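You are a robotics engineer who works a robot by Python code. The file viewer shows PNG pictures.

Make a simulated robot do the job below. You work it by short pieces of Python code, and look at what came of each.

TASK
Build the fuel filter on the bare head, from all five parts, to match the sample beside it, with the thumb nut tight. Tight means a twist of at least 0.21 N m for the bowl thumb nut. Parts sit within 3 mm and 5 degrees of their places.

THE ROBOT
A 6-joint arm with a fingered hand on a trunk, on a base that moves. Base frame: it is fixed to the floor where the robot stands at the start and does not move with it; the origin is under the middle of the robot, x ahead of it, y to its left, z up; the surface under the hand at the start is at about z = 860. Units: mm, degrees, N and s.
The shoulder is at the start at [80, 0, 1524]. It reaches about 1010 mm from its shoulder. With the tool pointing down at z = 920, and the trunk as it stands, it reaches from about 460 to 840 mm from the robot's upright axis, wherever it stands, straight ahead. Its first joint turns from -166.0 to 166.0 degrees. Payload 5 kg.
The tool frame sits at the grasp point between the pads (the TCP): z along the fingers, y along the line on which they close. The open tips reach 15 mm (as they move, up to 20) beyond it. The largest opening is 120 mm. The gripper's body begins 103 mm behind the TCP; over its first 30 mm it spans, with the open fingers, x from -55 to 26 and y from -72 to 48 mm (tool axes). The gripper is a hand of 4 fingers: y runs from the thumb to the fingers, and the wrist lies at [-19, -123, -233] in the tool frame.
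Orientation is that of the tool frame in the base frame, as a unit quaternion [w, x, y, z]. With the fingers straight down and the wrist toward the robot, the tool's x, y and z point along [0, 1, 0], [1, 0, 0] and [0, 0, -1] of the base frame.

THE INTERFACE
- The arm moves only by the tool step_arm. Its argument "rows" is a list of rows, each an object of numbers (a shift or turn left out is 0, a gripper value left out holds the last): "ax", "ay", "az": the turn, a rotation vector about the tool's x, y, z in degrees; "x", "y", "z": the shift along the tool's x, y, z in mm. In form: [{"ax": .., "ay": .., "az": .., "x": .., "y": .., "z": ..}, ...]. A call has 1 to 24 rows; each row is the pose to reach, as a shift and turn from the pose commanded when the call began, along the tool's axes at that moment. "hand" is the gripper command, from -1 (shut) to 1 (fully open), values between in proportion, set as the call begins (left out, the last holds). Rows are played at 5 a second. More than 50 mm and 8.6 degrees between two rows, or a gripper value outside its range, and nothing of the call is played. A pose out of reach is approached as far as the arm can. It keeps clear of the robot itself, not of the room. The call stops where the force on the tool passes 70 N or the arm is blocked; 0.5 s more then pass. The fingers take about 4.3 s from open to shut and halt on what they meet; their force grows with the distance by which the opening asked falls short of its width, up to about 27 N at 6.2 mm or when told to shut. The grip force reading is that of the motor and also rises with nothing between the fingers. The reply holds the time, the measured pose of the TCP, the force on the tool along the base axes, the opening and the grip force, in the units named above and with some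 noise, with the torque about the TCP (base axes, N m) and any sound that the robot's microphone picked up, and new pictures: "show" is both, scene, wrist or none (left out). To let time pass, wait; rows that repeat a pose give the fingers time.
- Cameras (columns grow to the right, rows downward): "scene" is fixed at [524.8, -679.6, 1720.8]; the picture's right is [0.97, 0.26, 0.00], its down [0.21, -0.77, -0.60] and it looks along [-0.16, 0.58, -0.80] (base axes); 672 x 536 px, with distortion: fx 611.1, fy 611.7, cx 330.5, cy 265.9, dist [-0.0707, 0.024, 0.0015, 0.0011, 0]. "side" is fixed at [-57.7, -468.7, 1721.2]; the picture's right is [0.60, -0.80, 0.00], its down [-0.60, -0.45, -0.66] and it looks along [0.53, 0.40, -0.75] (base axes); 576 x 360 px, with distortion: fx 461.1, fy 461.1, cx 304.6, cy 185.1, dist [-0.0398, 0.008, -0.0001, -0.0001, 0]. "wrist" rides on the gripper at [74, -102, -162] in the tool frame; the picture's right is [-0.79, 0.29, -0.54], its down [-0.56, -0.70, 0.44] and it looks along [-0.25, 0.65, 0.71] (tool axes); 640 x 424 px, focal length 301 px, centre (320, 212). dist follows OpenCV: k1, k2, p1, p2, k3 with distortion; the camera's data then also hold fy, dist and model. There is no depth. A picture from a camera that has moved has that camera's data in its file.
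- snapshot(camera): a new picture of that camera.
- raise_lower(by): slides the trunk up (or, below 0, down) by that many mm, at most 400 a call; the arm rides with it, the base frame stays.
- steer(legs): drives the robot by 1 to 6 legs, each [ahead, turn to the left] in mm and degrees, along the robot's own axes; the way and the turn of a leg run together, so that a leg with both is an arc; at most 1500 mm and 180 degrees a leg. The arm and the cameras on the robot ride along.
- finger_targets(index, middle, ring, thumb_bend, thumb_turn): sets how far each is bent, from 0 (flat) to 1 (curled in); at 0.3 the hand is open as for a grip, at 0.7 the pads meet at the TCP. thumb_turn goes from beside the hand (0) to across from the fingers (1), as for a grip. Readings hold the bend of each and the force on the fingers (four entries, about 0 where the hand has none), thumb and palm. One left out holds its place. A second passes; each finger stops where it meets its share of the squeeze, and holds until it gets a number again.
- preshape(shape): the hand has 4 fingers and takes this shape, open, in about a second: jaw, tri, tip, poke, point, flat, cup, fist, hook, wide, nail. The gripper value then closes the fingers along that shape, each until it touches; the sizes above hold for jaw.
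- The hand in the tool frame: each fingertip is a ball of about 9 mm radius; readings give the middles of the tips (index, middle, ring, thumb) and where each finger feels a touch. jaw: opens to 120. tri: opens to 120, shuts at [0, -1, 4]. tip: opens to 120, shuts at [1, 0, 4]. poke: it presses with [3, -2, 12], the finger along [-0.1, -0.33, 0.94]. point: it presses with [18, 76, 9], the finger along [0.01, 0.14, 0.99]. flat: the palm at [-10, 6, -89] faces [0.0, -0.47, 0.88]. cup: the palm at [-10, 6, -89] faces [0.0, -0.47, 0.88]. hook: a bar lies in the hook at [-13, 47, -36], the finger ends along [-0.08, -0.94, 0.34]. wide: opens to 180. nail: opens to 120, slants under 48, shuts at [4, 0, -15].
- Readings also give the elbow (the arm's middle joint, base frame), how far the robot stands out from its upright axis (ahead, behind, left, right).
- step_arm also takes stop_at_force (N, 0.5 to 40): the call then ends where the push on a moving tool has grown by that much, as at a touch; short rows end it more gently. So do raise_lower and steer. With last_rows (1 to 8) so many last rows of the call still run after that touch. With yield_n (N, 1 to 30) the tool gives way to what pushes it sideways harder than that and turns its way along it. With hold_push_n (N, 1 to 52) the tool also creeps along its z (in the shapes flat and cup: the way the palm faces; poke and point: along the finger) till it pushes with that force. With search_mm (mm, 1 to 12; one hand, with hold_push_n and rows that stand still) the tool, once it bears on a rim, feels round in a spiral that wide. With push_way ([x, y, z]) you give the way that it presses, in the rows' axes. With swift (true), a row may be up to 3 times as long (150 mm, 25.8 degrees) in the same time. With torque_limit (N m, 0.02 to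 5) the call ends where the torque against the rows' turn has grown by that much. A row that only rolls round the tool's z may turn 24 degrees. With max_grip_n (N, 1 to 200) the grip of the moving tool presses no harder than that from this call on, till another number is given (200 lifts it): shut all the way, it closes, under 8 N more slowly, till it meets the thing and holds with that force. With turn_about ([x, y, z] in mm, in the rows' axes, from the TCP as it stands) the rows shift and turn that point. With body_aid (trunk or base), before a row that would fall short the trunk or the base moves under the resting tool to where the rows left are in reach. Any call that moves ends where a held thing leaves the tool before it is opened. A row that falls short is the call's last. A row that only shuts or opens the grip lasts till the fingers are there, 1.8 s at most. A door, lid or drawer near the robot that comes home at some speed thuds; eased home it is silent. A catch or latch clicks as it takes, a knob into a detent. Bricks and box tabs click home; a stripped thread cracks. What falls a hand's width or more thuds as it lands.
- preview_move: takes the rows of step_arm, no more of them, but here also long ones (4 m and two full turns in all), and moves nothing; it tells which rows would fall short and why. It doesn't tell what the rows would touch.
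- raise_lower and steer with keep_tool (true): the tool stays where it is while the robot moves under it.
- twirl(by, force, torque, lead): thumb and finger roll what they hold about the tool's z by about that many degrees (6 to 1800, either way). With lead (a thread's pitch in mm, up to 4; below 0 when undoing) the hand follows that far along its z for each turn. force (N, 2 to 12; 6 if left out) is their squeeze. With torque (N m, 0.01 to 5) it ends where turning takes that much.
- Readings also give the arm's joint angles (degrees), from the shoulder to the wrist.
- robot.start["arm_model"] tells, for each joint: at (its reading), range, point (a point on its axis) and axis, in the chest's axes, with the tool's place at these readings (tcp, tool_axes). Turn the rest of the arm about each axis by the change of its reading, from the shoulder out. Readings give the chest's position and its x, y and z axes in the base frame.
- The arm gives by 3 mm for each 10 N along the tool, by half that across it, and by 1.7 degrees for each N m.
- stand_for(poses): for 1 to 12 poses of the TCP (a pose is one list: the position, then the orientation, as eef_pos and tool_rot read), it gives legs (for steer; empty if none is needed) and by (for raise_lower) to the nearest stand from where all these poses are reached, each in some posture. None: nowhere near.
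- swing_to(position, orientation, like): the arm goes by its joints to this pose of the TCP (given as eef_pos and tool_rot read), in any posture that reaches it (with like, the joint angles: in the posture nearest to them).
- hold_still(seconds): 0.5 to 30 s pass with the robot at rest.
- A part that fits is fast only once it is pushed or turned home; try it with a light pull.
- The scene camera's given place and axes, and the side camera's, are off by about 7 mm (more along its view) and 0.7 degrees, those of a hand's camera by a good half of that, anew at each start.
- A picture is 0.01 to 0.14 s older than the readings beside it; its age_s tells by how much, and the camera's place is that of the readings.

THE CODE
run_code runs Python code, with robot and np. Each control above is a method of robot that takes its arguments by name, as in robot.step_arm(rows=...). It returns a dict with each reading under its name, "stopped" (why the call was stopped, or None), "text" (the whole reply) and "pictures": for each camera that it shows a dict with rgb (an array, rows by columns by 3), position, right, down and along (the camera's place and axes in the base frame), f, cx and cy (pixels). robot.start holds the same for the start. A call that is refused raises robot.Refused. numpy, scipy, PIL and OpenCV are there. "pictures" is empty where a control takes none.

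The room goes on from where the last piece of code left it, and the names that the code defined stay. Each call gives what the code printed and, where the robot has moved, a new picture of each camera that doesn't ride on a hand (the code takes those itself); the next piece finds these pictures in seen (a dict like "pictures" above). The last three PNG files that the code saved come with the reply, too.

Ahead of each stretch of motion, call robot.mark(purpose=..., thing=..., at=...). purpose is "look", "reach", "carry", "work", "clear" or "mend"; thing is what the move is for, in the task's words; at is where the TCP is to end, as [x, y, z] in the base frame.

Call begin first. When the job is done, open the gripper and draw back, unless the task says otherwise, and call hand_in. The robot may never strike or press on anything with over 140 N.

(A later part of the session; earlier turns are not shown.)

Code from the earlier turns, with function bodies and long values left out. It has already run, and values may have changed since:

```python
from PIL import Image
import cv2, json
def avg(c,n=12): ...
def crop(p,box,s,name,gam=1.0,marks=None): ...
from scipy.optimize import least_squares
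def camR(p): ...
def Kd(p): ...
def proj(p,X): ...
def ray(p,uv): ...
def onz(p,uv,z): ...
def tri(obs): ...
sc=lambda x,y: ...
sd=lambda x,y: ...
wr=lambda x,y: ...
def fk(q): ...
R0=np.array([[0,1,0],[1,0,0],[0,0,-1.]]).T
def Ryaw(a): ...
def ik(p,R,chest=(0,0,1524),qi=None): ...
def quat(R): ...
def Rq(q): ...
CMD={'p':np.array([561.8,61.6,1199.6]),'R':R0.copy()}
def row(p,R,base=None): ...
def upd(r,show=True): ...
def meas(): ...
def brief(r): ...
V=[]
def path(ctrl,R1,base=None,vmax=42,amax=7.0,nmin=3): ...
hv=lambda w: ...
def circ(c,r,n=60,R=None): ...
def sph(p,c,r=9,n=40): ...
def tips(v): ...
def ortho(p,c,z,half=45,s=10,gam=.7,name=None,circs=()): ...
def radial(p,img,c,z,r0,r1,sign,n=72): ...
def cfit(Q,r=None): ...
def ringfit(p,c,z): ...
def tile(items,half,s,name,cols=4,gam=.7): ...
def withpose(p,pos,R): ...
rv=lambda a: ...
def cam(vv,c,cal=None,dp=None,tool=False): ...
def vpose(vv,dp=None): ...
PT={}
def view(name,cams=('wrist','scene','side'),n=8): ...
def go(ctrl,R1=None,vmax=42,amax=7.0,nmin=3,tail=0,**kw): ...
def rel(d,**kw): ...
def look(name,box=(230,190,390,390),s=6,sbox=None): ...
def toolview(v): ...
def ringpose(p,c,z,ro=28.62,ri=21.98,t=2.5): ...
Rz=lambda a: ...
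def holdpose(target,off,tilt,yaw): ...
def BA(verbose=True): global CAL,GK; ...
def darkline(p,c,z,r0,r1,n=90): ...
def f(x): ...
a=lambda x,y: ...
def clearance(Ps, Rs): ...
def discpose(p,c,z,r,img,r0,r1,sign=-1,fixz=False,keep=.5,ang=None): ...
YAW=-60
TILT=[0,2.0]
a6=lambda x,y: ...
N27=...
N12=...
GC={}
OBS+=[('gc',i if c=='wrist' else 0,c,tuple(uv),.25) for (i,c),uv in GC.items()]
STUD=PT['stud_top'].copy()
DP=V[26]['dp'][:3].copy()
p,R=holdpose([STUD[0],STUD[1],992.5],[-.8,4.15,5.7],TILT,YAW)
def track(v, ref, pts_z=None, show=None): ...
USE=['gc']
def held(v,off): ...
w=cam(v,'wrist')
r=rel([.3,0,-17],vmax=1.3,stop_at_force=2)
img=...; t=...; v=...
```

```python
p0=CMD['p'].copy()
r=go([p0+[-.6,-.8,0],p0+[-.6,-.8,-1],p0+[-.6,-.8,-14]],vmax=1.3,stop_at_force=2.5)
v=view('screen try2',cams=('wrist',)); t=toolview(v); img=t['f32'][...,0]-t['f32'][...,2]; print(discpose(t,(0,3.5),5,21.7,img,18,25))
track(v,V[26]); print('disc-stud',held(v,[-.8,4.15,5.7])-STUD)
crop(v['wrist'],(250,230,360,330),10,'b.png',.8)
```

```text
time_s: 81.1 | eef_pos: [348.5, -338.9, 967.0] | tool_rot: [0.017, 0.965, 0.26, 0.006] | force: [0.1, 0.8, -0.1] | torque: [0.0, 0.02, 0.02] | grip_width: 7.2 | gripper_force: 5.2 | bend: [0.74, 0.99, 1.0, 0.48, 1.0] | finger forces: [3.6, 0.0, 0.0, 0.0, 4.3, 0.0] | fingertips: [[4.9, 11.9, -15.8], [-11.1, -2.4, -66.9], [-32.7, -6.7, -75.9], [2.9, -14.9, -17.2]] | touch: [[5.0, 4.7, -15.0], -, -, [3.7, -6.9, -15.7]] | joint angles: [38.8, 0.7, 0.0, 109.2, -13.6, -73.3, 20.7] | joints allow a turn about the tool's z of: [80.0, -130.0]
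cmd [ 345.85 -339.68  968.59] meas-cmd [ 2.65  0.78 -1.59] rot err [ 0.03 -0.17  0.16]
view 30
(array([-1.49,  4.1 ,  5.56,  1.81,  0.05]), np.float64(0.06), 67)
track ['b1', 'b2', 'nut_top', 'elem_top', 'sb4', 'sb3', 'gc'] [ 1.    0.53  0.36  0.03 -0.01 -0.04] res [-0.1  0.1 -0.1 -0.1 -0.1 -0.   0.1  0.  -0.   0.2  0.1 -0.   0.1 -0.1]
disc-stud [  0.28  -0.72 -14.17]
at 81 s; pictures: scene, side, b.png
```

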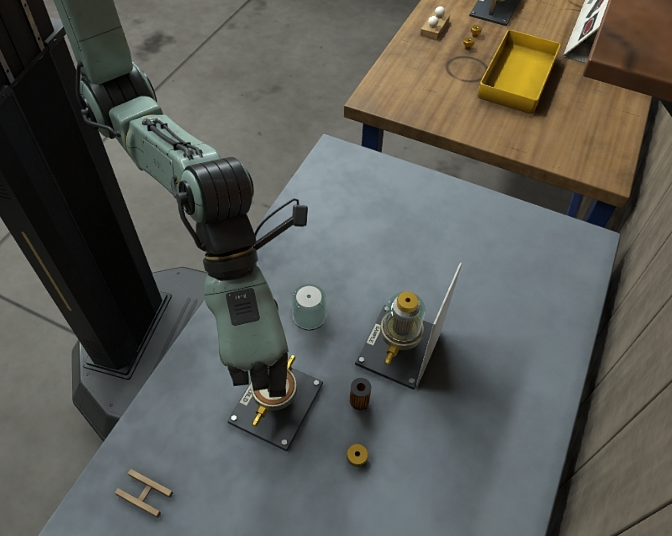

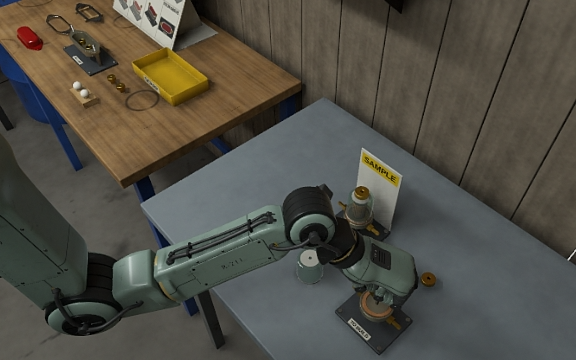

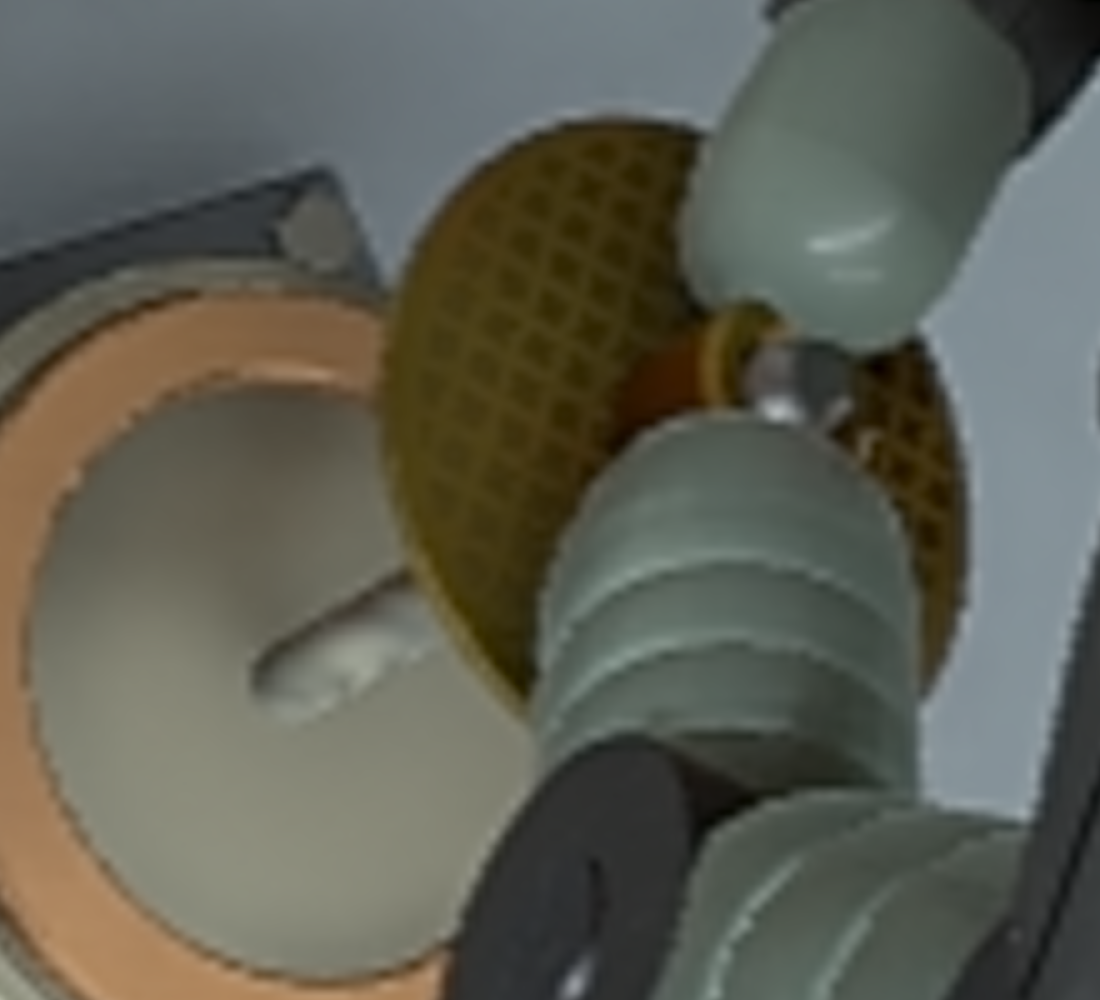

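```python
p0=CMD['p'].copy()
Ps=[p0+[-.3,.6,-z] for z in(2,6,11,16,21,26,31,36,40,43,45.5,47.5,49,50.2,51.4,52.6,53.8,55,56.2)]
def play(Ps,R=None,**kw):
    R=CMD['R'] if R is None else R
    r=brief(robot.step_arm(rows=[row(p,R) for p in Ps],**kw)); m=meas()
    if r['stopped']:
        A=np.vstack([CMD['p'],Ps]); u=np.linspace(0,len(Ps),2000); Q=np.c_[[np.interp(u,np.arange(len(A)),A[:,j]) for j in range(3)]].T
        CMD['p']=Q[np.argmin(np.linalg.norm((Q-m['p'])*[.3,.3,2],axis=1))].copy(); print('STOP')
    else: CMD['p']=np.array(Ps[-1],float)
    CMD['R']=R; print('cmd',CMD['p'],'meas-cmd',m['p']-CMD['p']); return r
r=play(Ps,stop_at_force=3)
v=look('screen down'); t=toolview(v); img=t['f32'][...,0]-t['f32'][...,2]
USE=[]; track(v,V[26]); print('disc',held(v,[-.8,4.15,5.7]))
ortho(cam(v,'wrist'),STUD,923.5,name='b.png',circs=(22,28.6))
```

```text
time_s: 85.4 | eef_pos: [346.3, -339.2, 916.2] | tool_rot: [0.016, 0.966, 0.26, 0.006] | force: [0.5, -0.7, 1.2] | torque: [-0.01, 0.02, 0.0] | grip_width: 7.1 | gripper_force: 5.0 | bend: [0.74, 0.99, 1.0, 0.48, 1.0] | finger forces: [4.5, 0.0, 0.0, 0.0, 5.3, 0.1] | fingertips: [[4.9, 11.9, -15.8], [-11.1, -2.4, -66.9], [-32.7, -6.7, -75.9], [2.9, -14.9, -17.2]] | touch: [[3.6, 4.6, -15.3], -, -, [3.5, -9.8, -14.8]] | joint angles: [38.8, -0.5, 0.0, 101.7, -14.4, -64.9, 23.0] | joints allow a turn about the tool's z of: [100.0, -170.0] | stopped in row 19: the force on the tool changed by as much as was asked; the commanded pose now lies on the row's line, as far along as the tool got
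STOP
cmd [ 345.55 -339.08  916.2 ] meas-cmd [ 0.75 -0.12  0.  ]
view 31
track ['b1', 'b2', 'nut_top', 'sb4'] [ 1.25  0.39  0.39  0.02  0.   -0.03] res [ 0.1 -0.1 -0.2 -0.1  0.2  0.2 -0.1  0.1]
disc [ 349.9  -335.75  922.26]
at 85 s; pictures: scene, side, a.png, c.png, b.png
```

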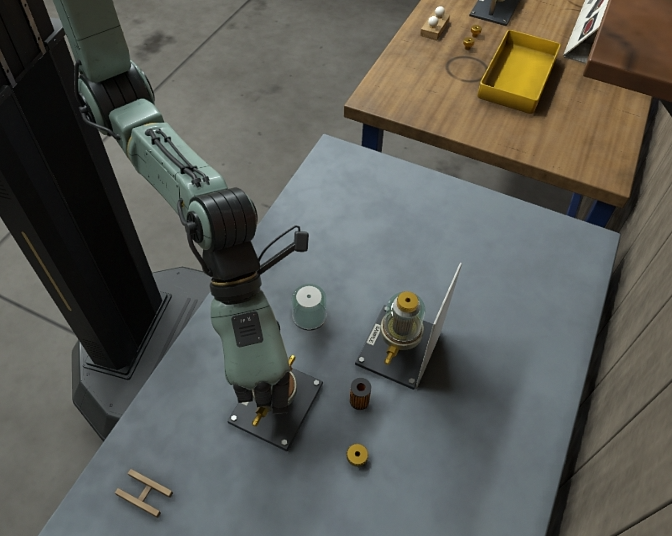

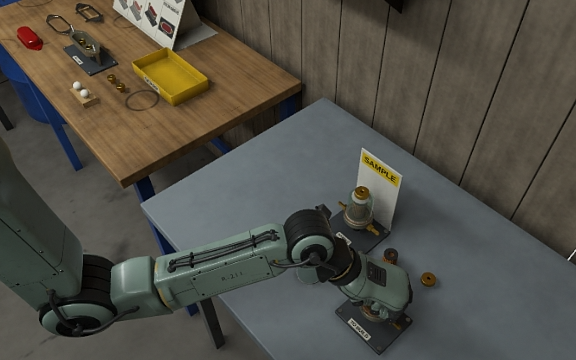

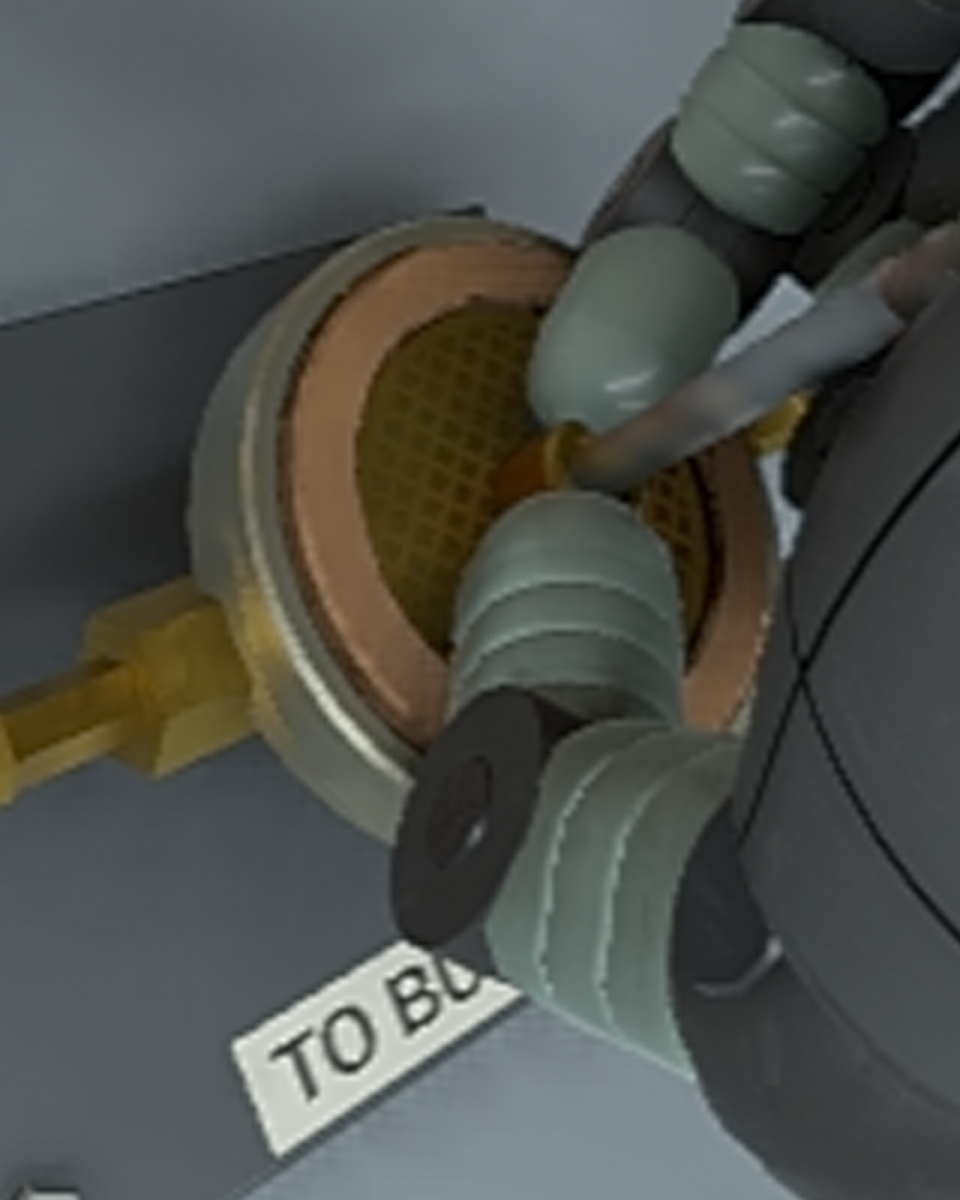

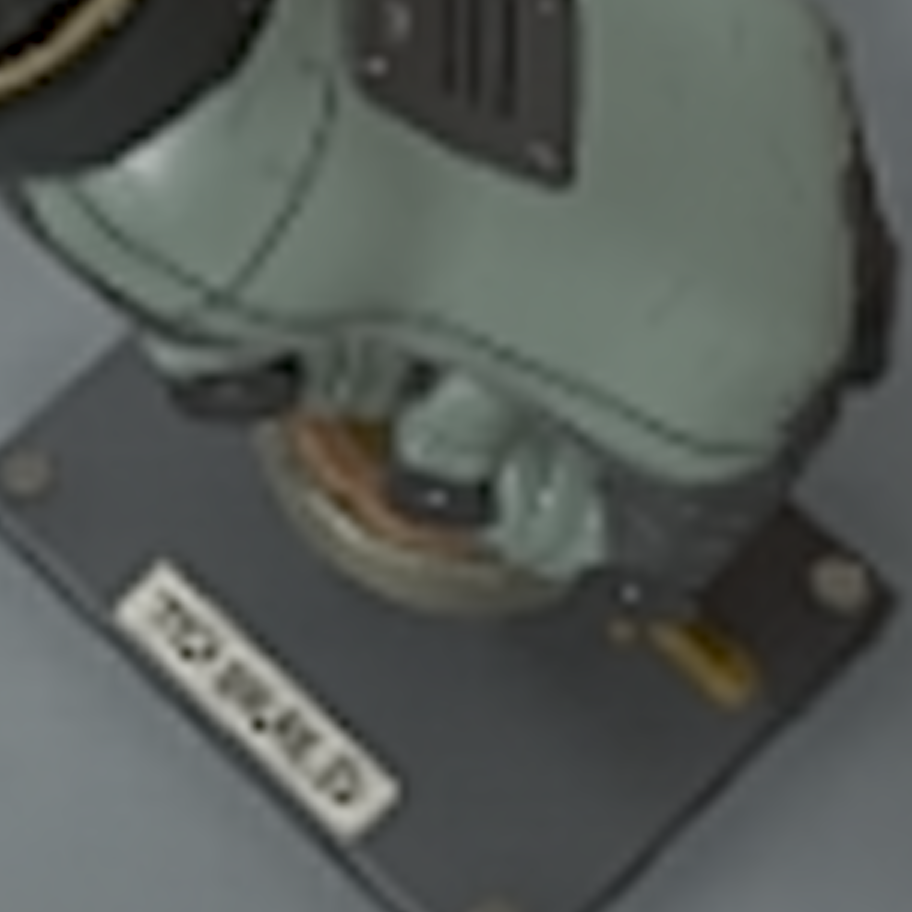

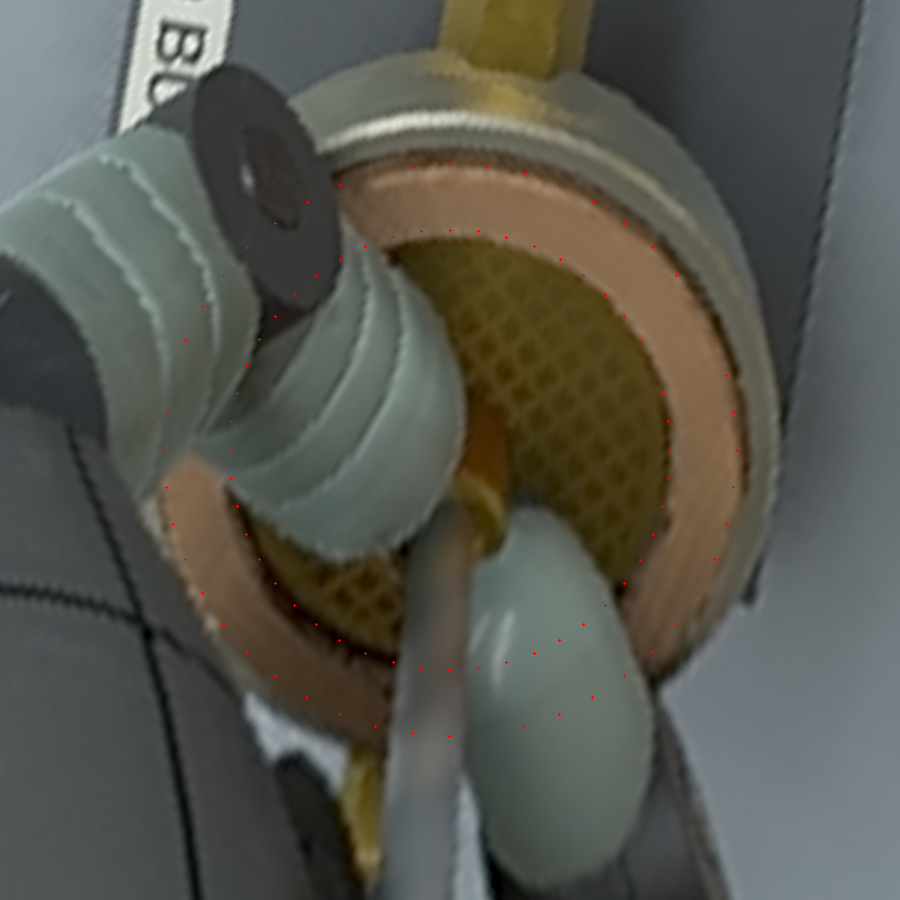

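```python
robot.mark(purpose='clear',thing='screen',at=[346,-339,1015])
p0=CMD['p'].copy()
play([p0+[0,0,z] for z in(0,.3,1,3,8,18,34,54,74,90,99)],hand=hv(24))
v=view('screen placed'); USE=['gc']; track(v,V[26])
w=cam(v,'wrist'); ortho(w,STUD,923.5,name='d.png',circs=(22,28.6))
robot.mark(purpose='reach',thing='filter element',at=[469.6,-297.8,900])
brief(robot.preshape(shape='tri'))
E=PT['elem_top']-v['dp'][:3]
ctrl=[[420,-318,1020],[E[0],E[1],990],[E[0],E[1],935]]
Ps,Rs=path(ctrl,Ryaw(-45),vmax=18); cl=clearance(Ps,Rs); print(cl)
if cl.min()>20:
    go(ctrl,Ryaw(-45),vmax=18,hand=hv(48))
    v=look('above element'); ortho(w,STUD,923.5,name='c.png',circs=(22,28.6))
```

```text
time_s: 89.5 | eef_pos: [346.2, -338.1, 1014.1] | tool_rot: [0.016, 0.966, 0.26, 0.006] | force: [-0.8, 0.4, -0.9] | torque: [0.04, 0.0, 0.0] | grip_width: 24.6 | gripper_force: 0.0 | bend: [0.72, 0.93, 0.95, 0.48, 1.0] | finger forces: [0.1, 0.1, 0.1, 0.0, 0.0, 0.1] | fingertips: [[3.6, 22.0, -14.5], [-10.8, -4.3, -56.5], [-32.4, -7.9, -65.2], [3.1, -22.0, -17.4]] | joint angles: [38.9, 2.5, 0.0, 115.3, -13.1, -81.0, 18.8] | joints allow a turn about the tool's z of: [70.0, -110.0]
cmd [ 345.55 -339.08 1015.2 ] meas-cmd [ 0.65  0.98 -1.1 ]
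view 32
track ['b1', 'b2', 'nut_top', 'elem_top', 'sb4', 'sb3', 'gc'] [ 0.21  0.53 -0.33  0.02  0.03  0.  ] res [-0.1  0.1  0.1  0.1  0.1  0.   0.   0.1  0.1 -0.1 -0.1  0.  -0.1 -0.8]
time_s: 90.4 | eef_pos: [346.5, -338.2, 1014.0] | tool_rot: [0.016, 0.966, 0.26, 0.006] | force: [-0.1, -0.6, 0.0] | torque: [-0.01, -0.01, 0.0] | grip_width: 115.5 | gripper_force: 0.1 | bend: [0.33, 0.33, 0.95, 0.31, 0.97] | finger forces: [0.0, 0.1, 0.0, 0.0, 0.1, 0.0] | fingertips: [[9.8, 63.0, 6.3], [-11.6, 64.9, 4.8], [-32.4, -7.9, -65.2], [1.1, -67.6, 4.0]] | joint angles: [38.9, 2.5, 0.0, 115.3, -13.1, -81.0, 18.8]
[146. 139. 126. 111.  96.  82.  67.  54.  45.  40.  38.  38.  39.  39.]
time_s: 93.6 | eef_pos: [471.2, -297.8, 935.2] | tool_rot: [0.0, 0.923, 0.385, -0.001] | force: [-0.1, -0.6, -0.8] | torque: [0.02, 0.01, -0.04] | grip_width: 49.6 | gripper_force: 0.0 | bend: [0.54, 0.54, 0.95, 0.53, 1.0] | finger forces: [0.1, 0.0, 0.0, 0.0, 0.0, 0.1] | fingertips: [[10.4, 33.2, 5.2], [-11.1, 33.5, 3.6], [-32.4, -7.9, -65.2], [0.2, -33.5, 3.3]] | joint angles: [29.5, 11.2, 0.0, 91.1, -9.9, -66.6, 16.2] | joints allow a turn about the tool's z of: [120.0, -130.0]
cmd [ 469.41 -298.35  935.  ] meas-cmd [1.79 0.55 0.2 ] rot err [-0.04  0.11  0.28]
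view 33
at 94 s; pictures: scene, side, a.png, b.png, c.png
```

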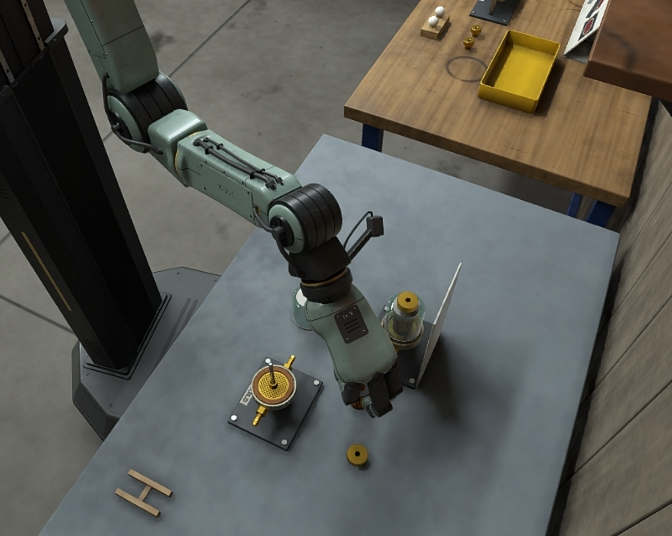

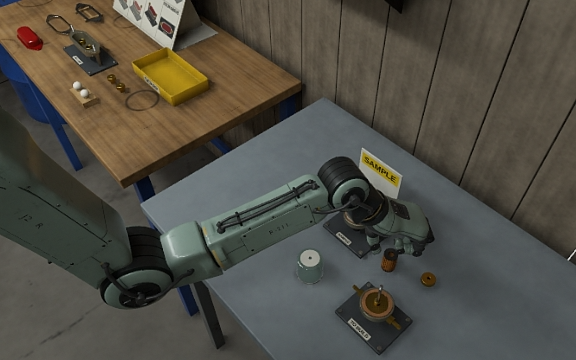

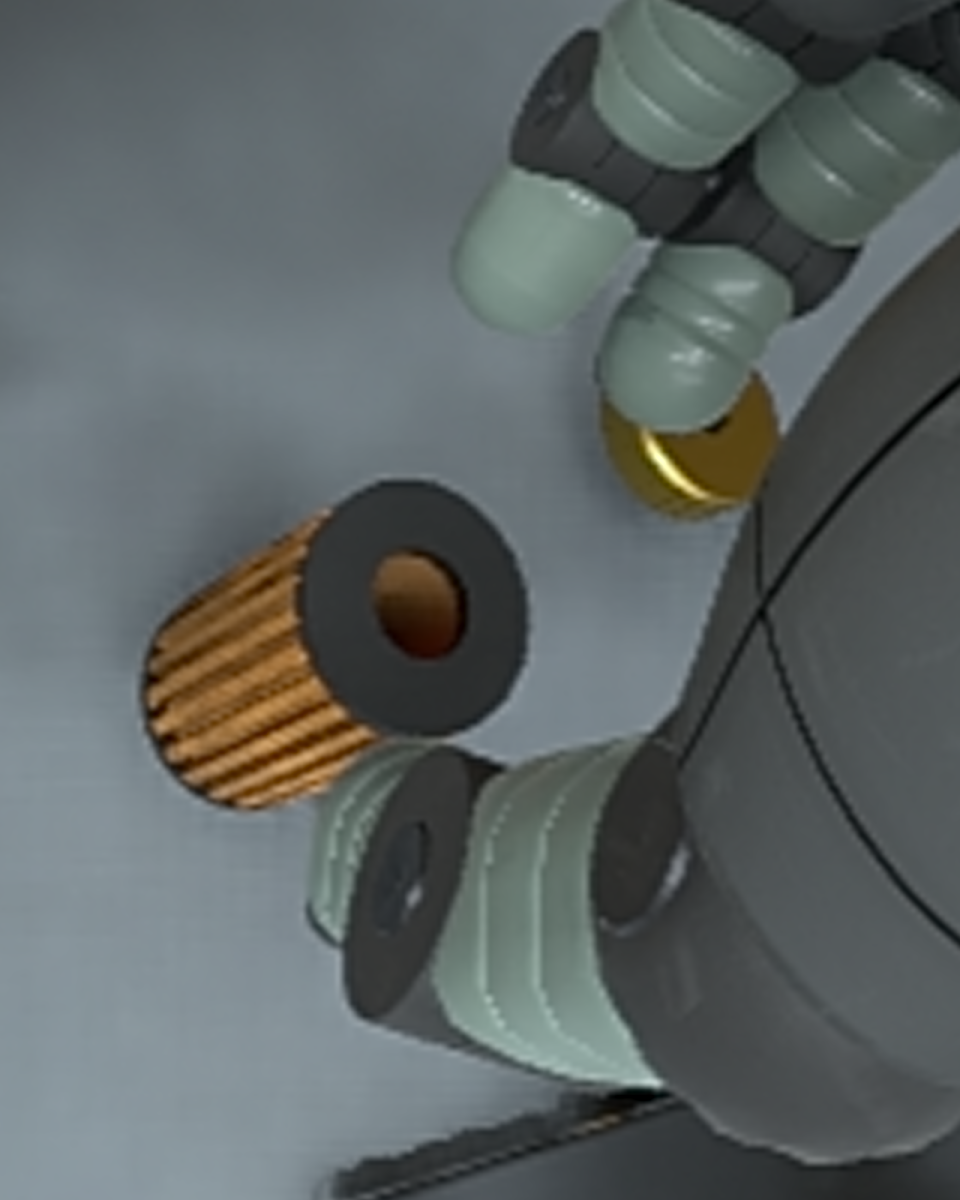

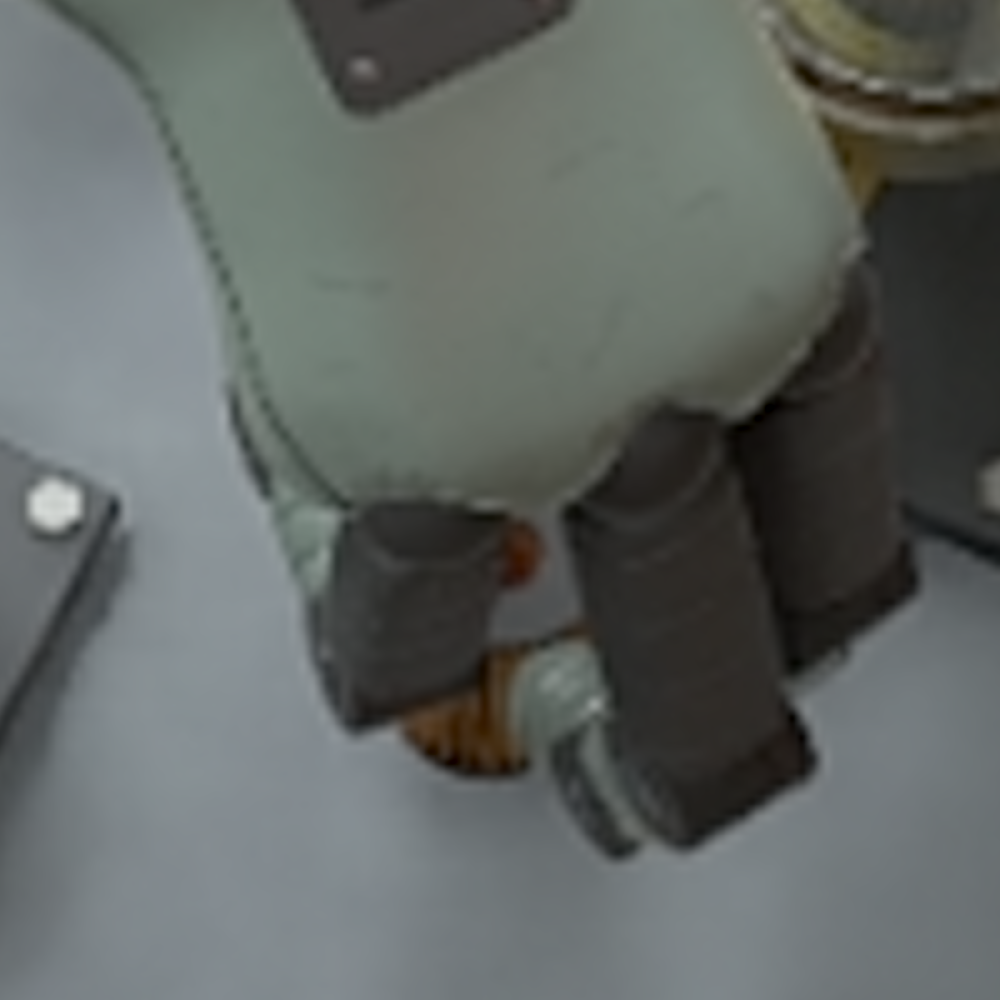

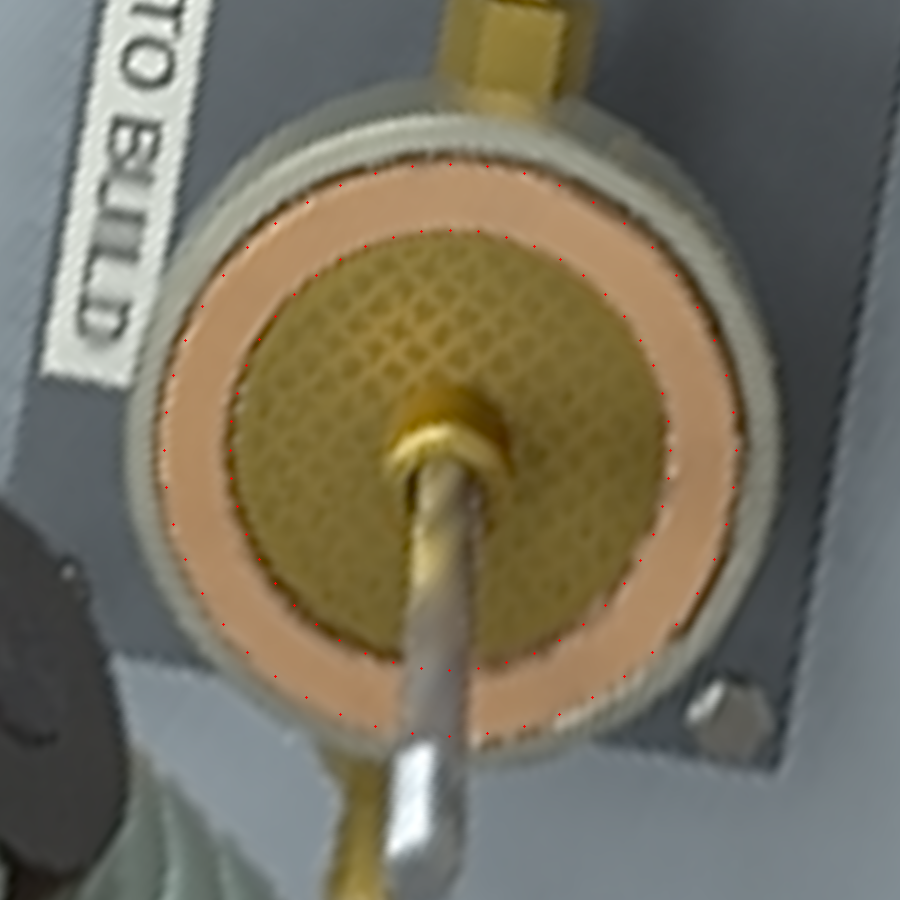

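```python
w=cam(v,'wrist')
def elemfit(p,c,z):
    img=p['f32'][...,0]; return cfit(radial(p,img,c,z,12,19,1,n=120))
x,e=elemfit(w,E,908.3); print(x,e, cfit(radial(w,w['f32'][...,0]-w['f32'][...,2],E,908.3,4,9,-1)))
yax=CMD['R'][:,1]
if np.linalg.norm(x[:2]-E[:2])<4:
    t=np.array([x[0],x[1],897.])-1.0*yax
    r=go([[t[0],t[1],920],t],vmax=8,hand=hv(40),stop_at_force=4)
    v=view('around element',cams=('wrist',)); print('in hand before',elemfit(toolview(v),(1,0),11.3))
    if not r['stopped']:
        rel([0,0,0],nmin=1,tail=3,hand=-1,max_grip_n=8)
    v=look('element gripped'); print('in hand',elemfit(toolview(v),(1,0),11.3))
```

```text
[ 468.58 -298.18   15.43] 0.2838806150418902 (array([ 468.66, -298.07,    5.83]), np.float64(0.22815437623063417))
time_s: 95.8 | eef_pos: [469.2, -297.5, 896.9] | tool_rot: [0.0, 0.923, 0.385, -0.001] | force: [0.9, -0.3, -0.7] | torque: [-0.01, 0.01, -0.02] | grip_width: 41.3 | gripper_force: 0.2 | bend: [0.57, 0.57, 0.95, 0.56, 1.0] | finger forces: [0.0, 0.0, 0.0, 0.1, 0.1, 0.1] | fingertips: [[10.8, 29.5, 5.7], [-11.9, 29.3, 5.0], [-32.7, -7.2, -66.1], [0.4, -30.5, 3.0]] | joint angles: [29.6, 10.7, 0.0, 85.4, -10.4, -60.4, 17.3] | joints allow a turn about the tool's z of: [100.0, -110.0]
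cmd [ 467.88 -297.48  897.  ] meas-cmd [ 1.32 -0.02 -0.1 ] rot err [-0.04  0.11  0.28]
view 34
in hand before (array([ 0.61,  0.91, 15.77]), np.float64(0.2841226887492603))
time_s: 98.1 | eef_pos: [469.2, -297.4, 897.0] | tool_rot: [0.0, 0.923, 0.385, -0.001] | force: [0.5, 0.0, 0.9] | mean force: [0.15, 0.04, 0.16] | torque: [-0.02, 0.01, 0.0] | grip_width: 23.1 | gripper_force: 6.9 | bend: [0.63, 0.64, 1.0, 0.61, 1.0] | finger forces: [2.8, 2.9, 0.0, 0.0, 5.8, 0.0] | fingertips: [[11.0, 19.8, 3.6], [-9.6, 18.0, 4.4], [-33.2, -6.0, -77.4], [0.9, -22.2, 3.2]] | touch: [[9.7, 11.8, 4.0], [-5.8, 12.5, 5.3], -, [0.4, -15.0, 3.4]] | joint angles: [29.6, 10.7, 0.0, 85.4, -10.4, -60.5, 17.3] | joints allow a turn about the tool's z of: [100.0, -110.0]
cmd [ 467.88 -297.48  897.  ] meas-cmd [1.32 0.08 0.  ] rot err [-0.04  0.11  0.28]
view 35
in hand (array([-0.03,  1.51, 15.56]), np.float64(0.3528297098349613))
at 98 s; pictures: scene, side, a.png, b.png, c.png
```

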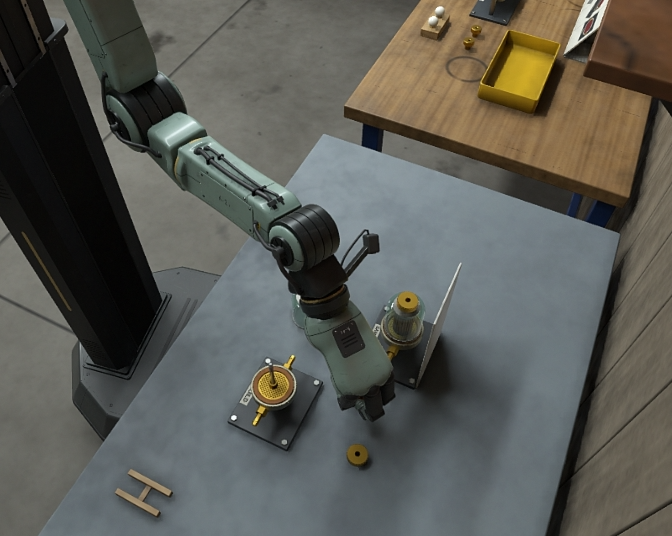

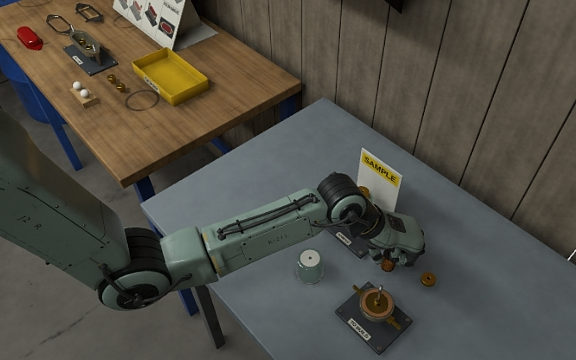

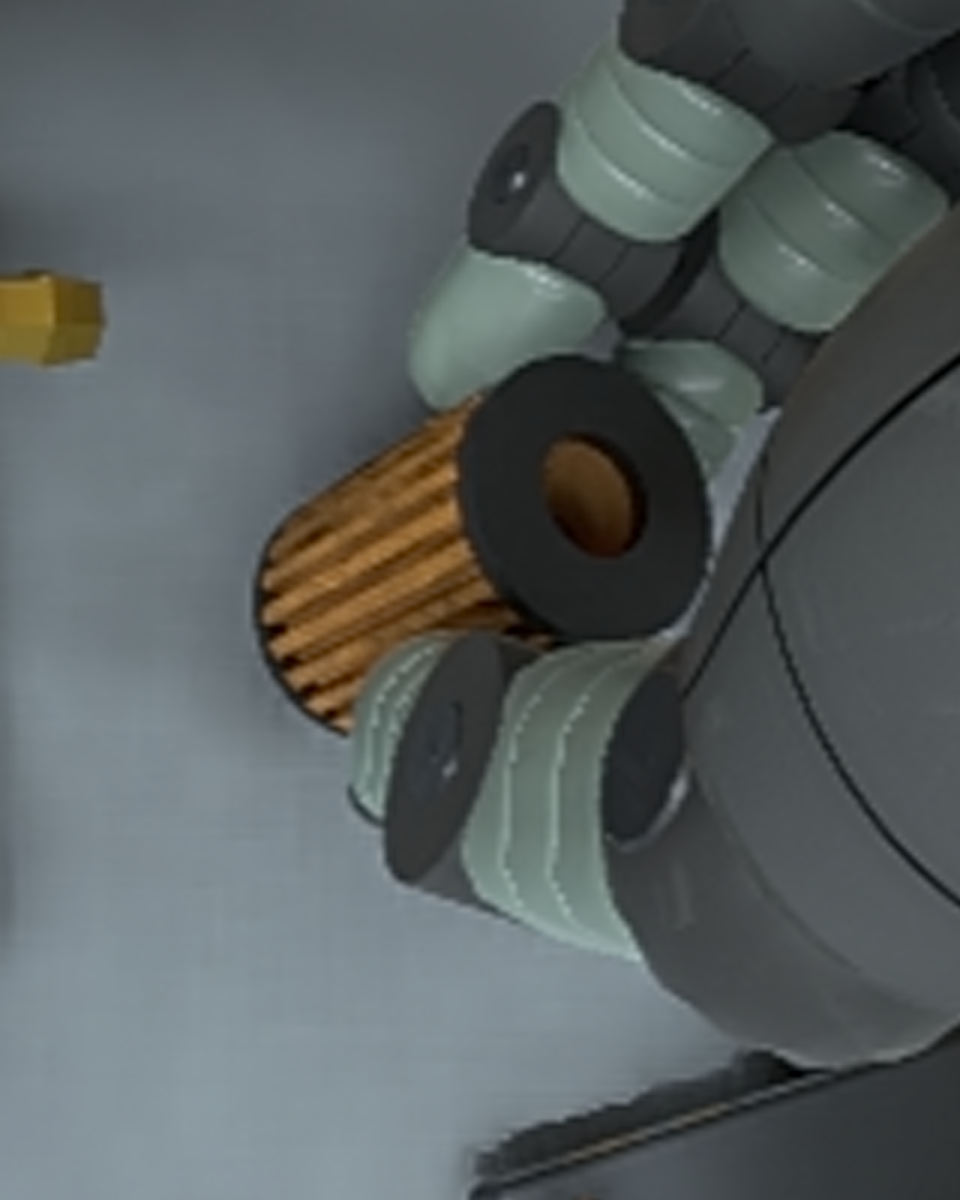

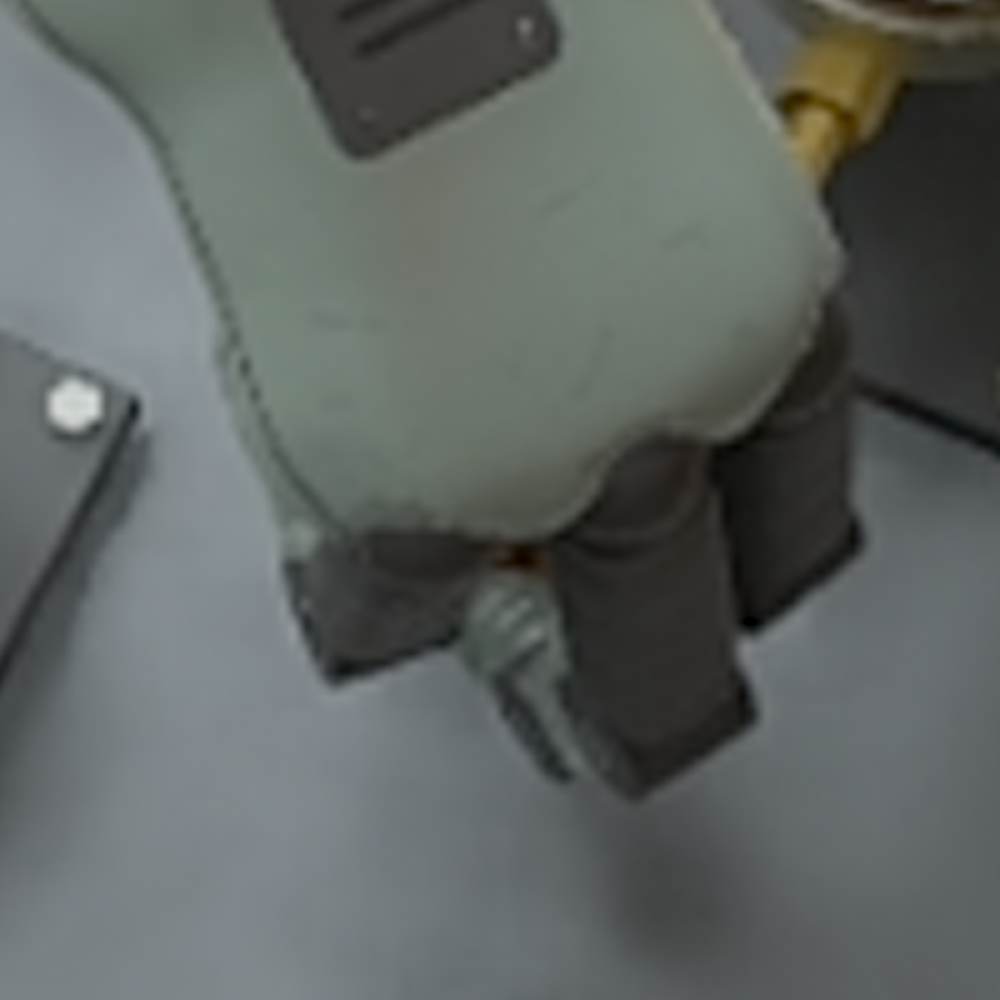

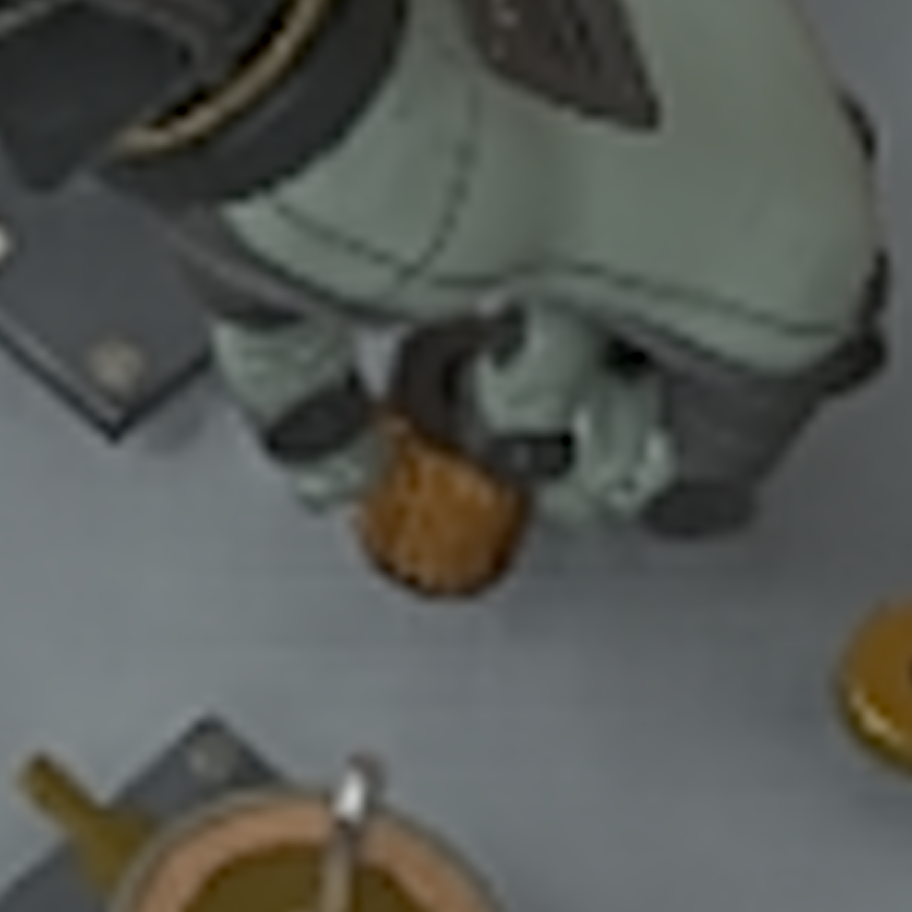

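```python
robot.mark(purpose='carry',thing='filter element',at=[349,-336,958])
DP=np.array([.5,.5,0])
p,R=holdpose([STUD[0],STUD[1],1001],[-.3,1.3,-36],[0,0],-60); p=p-DP
ctrl=[[468,-297.5,1000],[440,-306,1062],[p[0],p[1],1062],p]
Ps,Rs=path(ctrl,R,vmax=26); cl=clearance(Ps,Rs); print(cl); print(Ps[-7:])
if cl.min()>20:
    go(ctrl,R,vmax=26)
    v=look('element over stud'); USE=[]; track(v,V[26])
    Image.fromarray(np.hstack([crop(u['wrist'],(260,235,360,325),7,None,.8) for u in(V[-3],V[-1])])).save('b.png')
    print('in hand',elemfit(toolview(v),(1,0),11.3))
```

```text
[ 39.  38.  38.  37.  38.  40.  50.  71.  93. 114. 134. 147. 149. 148.]
[[ 437.93 -306.87 1050.67]
 [ 416.47 -313.96 1059.76]
 [ 393.37 -321.7  1062.  ]
 [ 370.3  -329.47 1059.66]
 [ 353.44 -335.14 1051.05]
 [ 348.46 -336.82 1040.66]
 [ 348.19 -336.91 1037.  ]]
time_s: 101.3 | eef_pos: [349.3, -336.2, 1036.3] | tool_rot: [0.0, 0.965, 0.261, -0.002] | force: [0.5, 0.0, 1.4] | torque: [0.03, 0.02, 0.03] | grip_width: 23.1 | gripper_force: 5.8 | bend: [0.63, 0.64, 1.0, 0.61, 1.0] | finger forces: [2.6, 2.5, 0.0, 0.0, 4.9, 0.0] | fingertips: [[11.1, 18.9, 4.3], [-12.1, 18.6, 5.2], [-33.4, -5.0, -77.9], [-0.4, -23.3, 2.7]] | touch: [[8.8, 12.9, 4.6], [-7.4, 12.1, 4.5], -, [0.4, -14.7, 3.9]] | joint angles: [38.6, 5.1, 0.0, 116.9, -12.6, -86.9, 17.8] | joints allow a turn about the tool's z of: [60.0, -100.0]
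cmd [ 348.19 -336.91 1037.  ] meas-cmd [ 1.11  0.71 -0.7 ] rot err [-0.06  0.22  0.27]
view 36
track ['b1', 'b2', 'nut_top', 'sb4', 'sb3'] [ 0.54  0.31 -1.19 -0.02  0.01  0.14] res [-0.  -0.1  0.1  0.  -0.1 -0.2 -0.1  0.1  0.1  0.2]
in hand (array([ 0.1 ,  1.19, 15.43]), np.float64(0.29858076403365796))
at 101 s; pictures: scene, side, a.png, c.png, b.png
```

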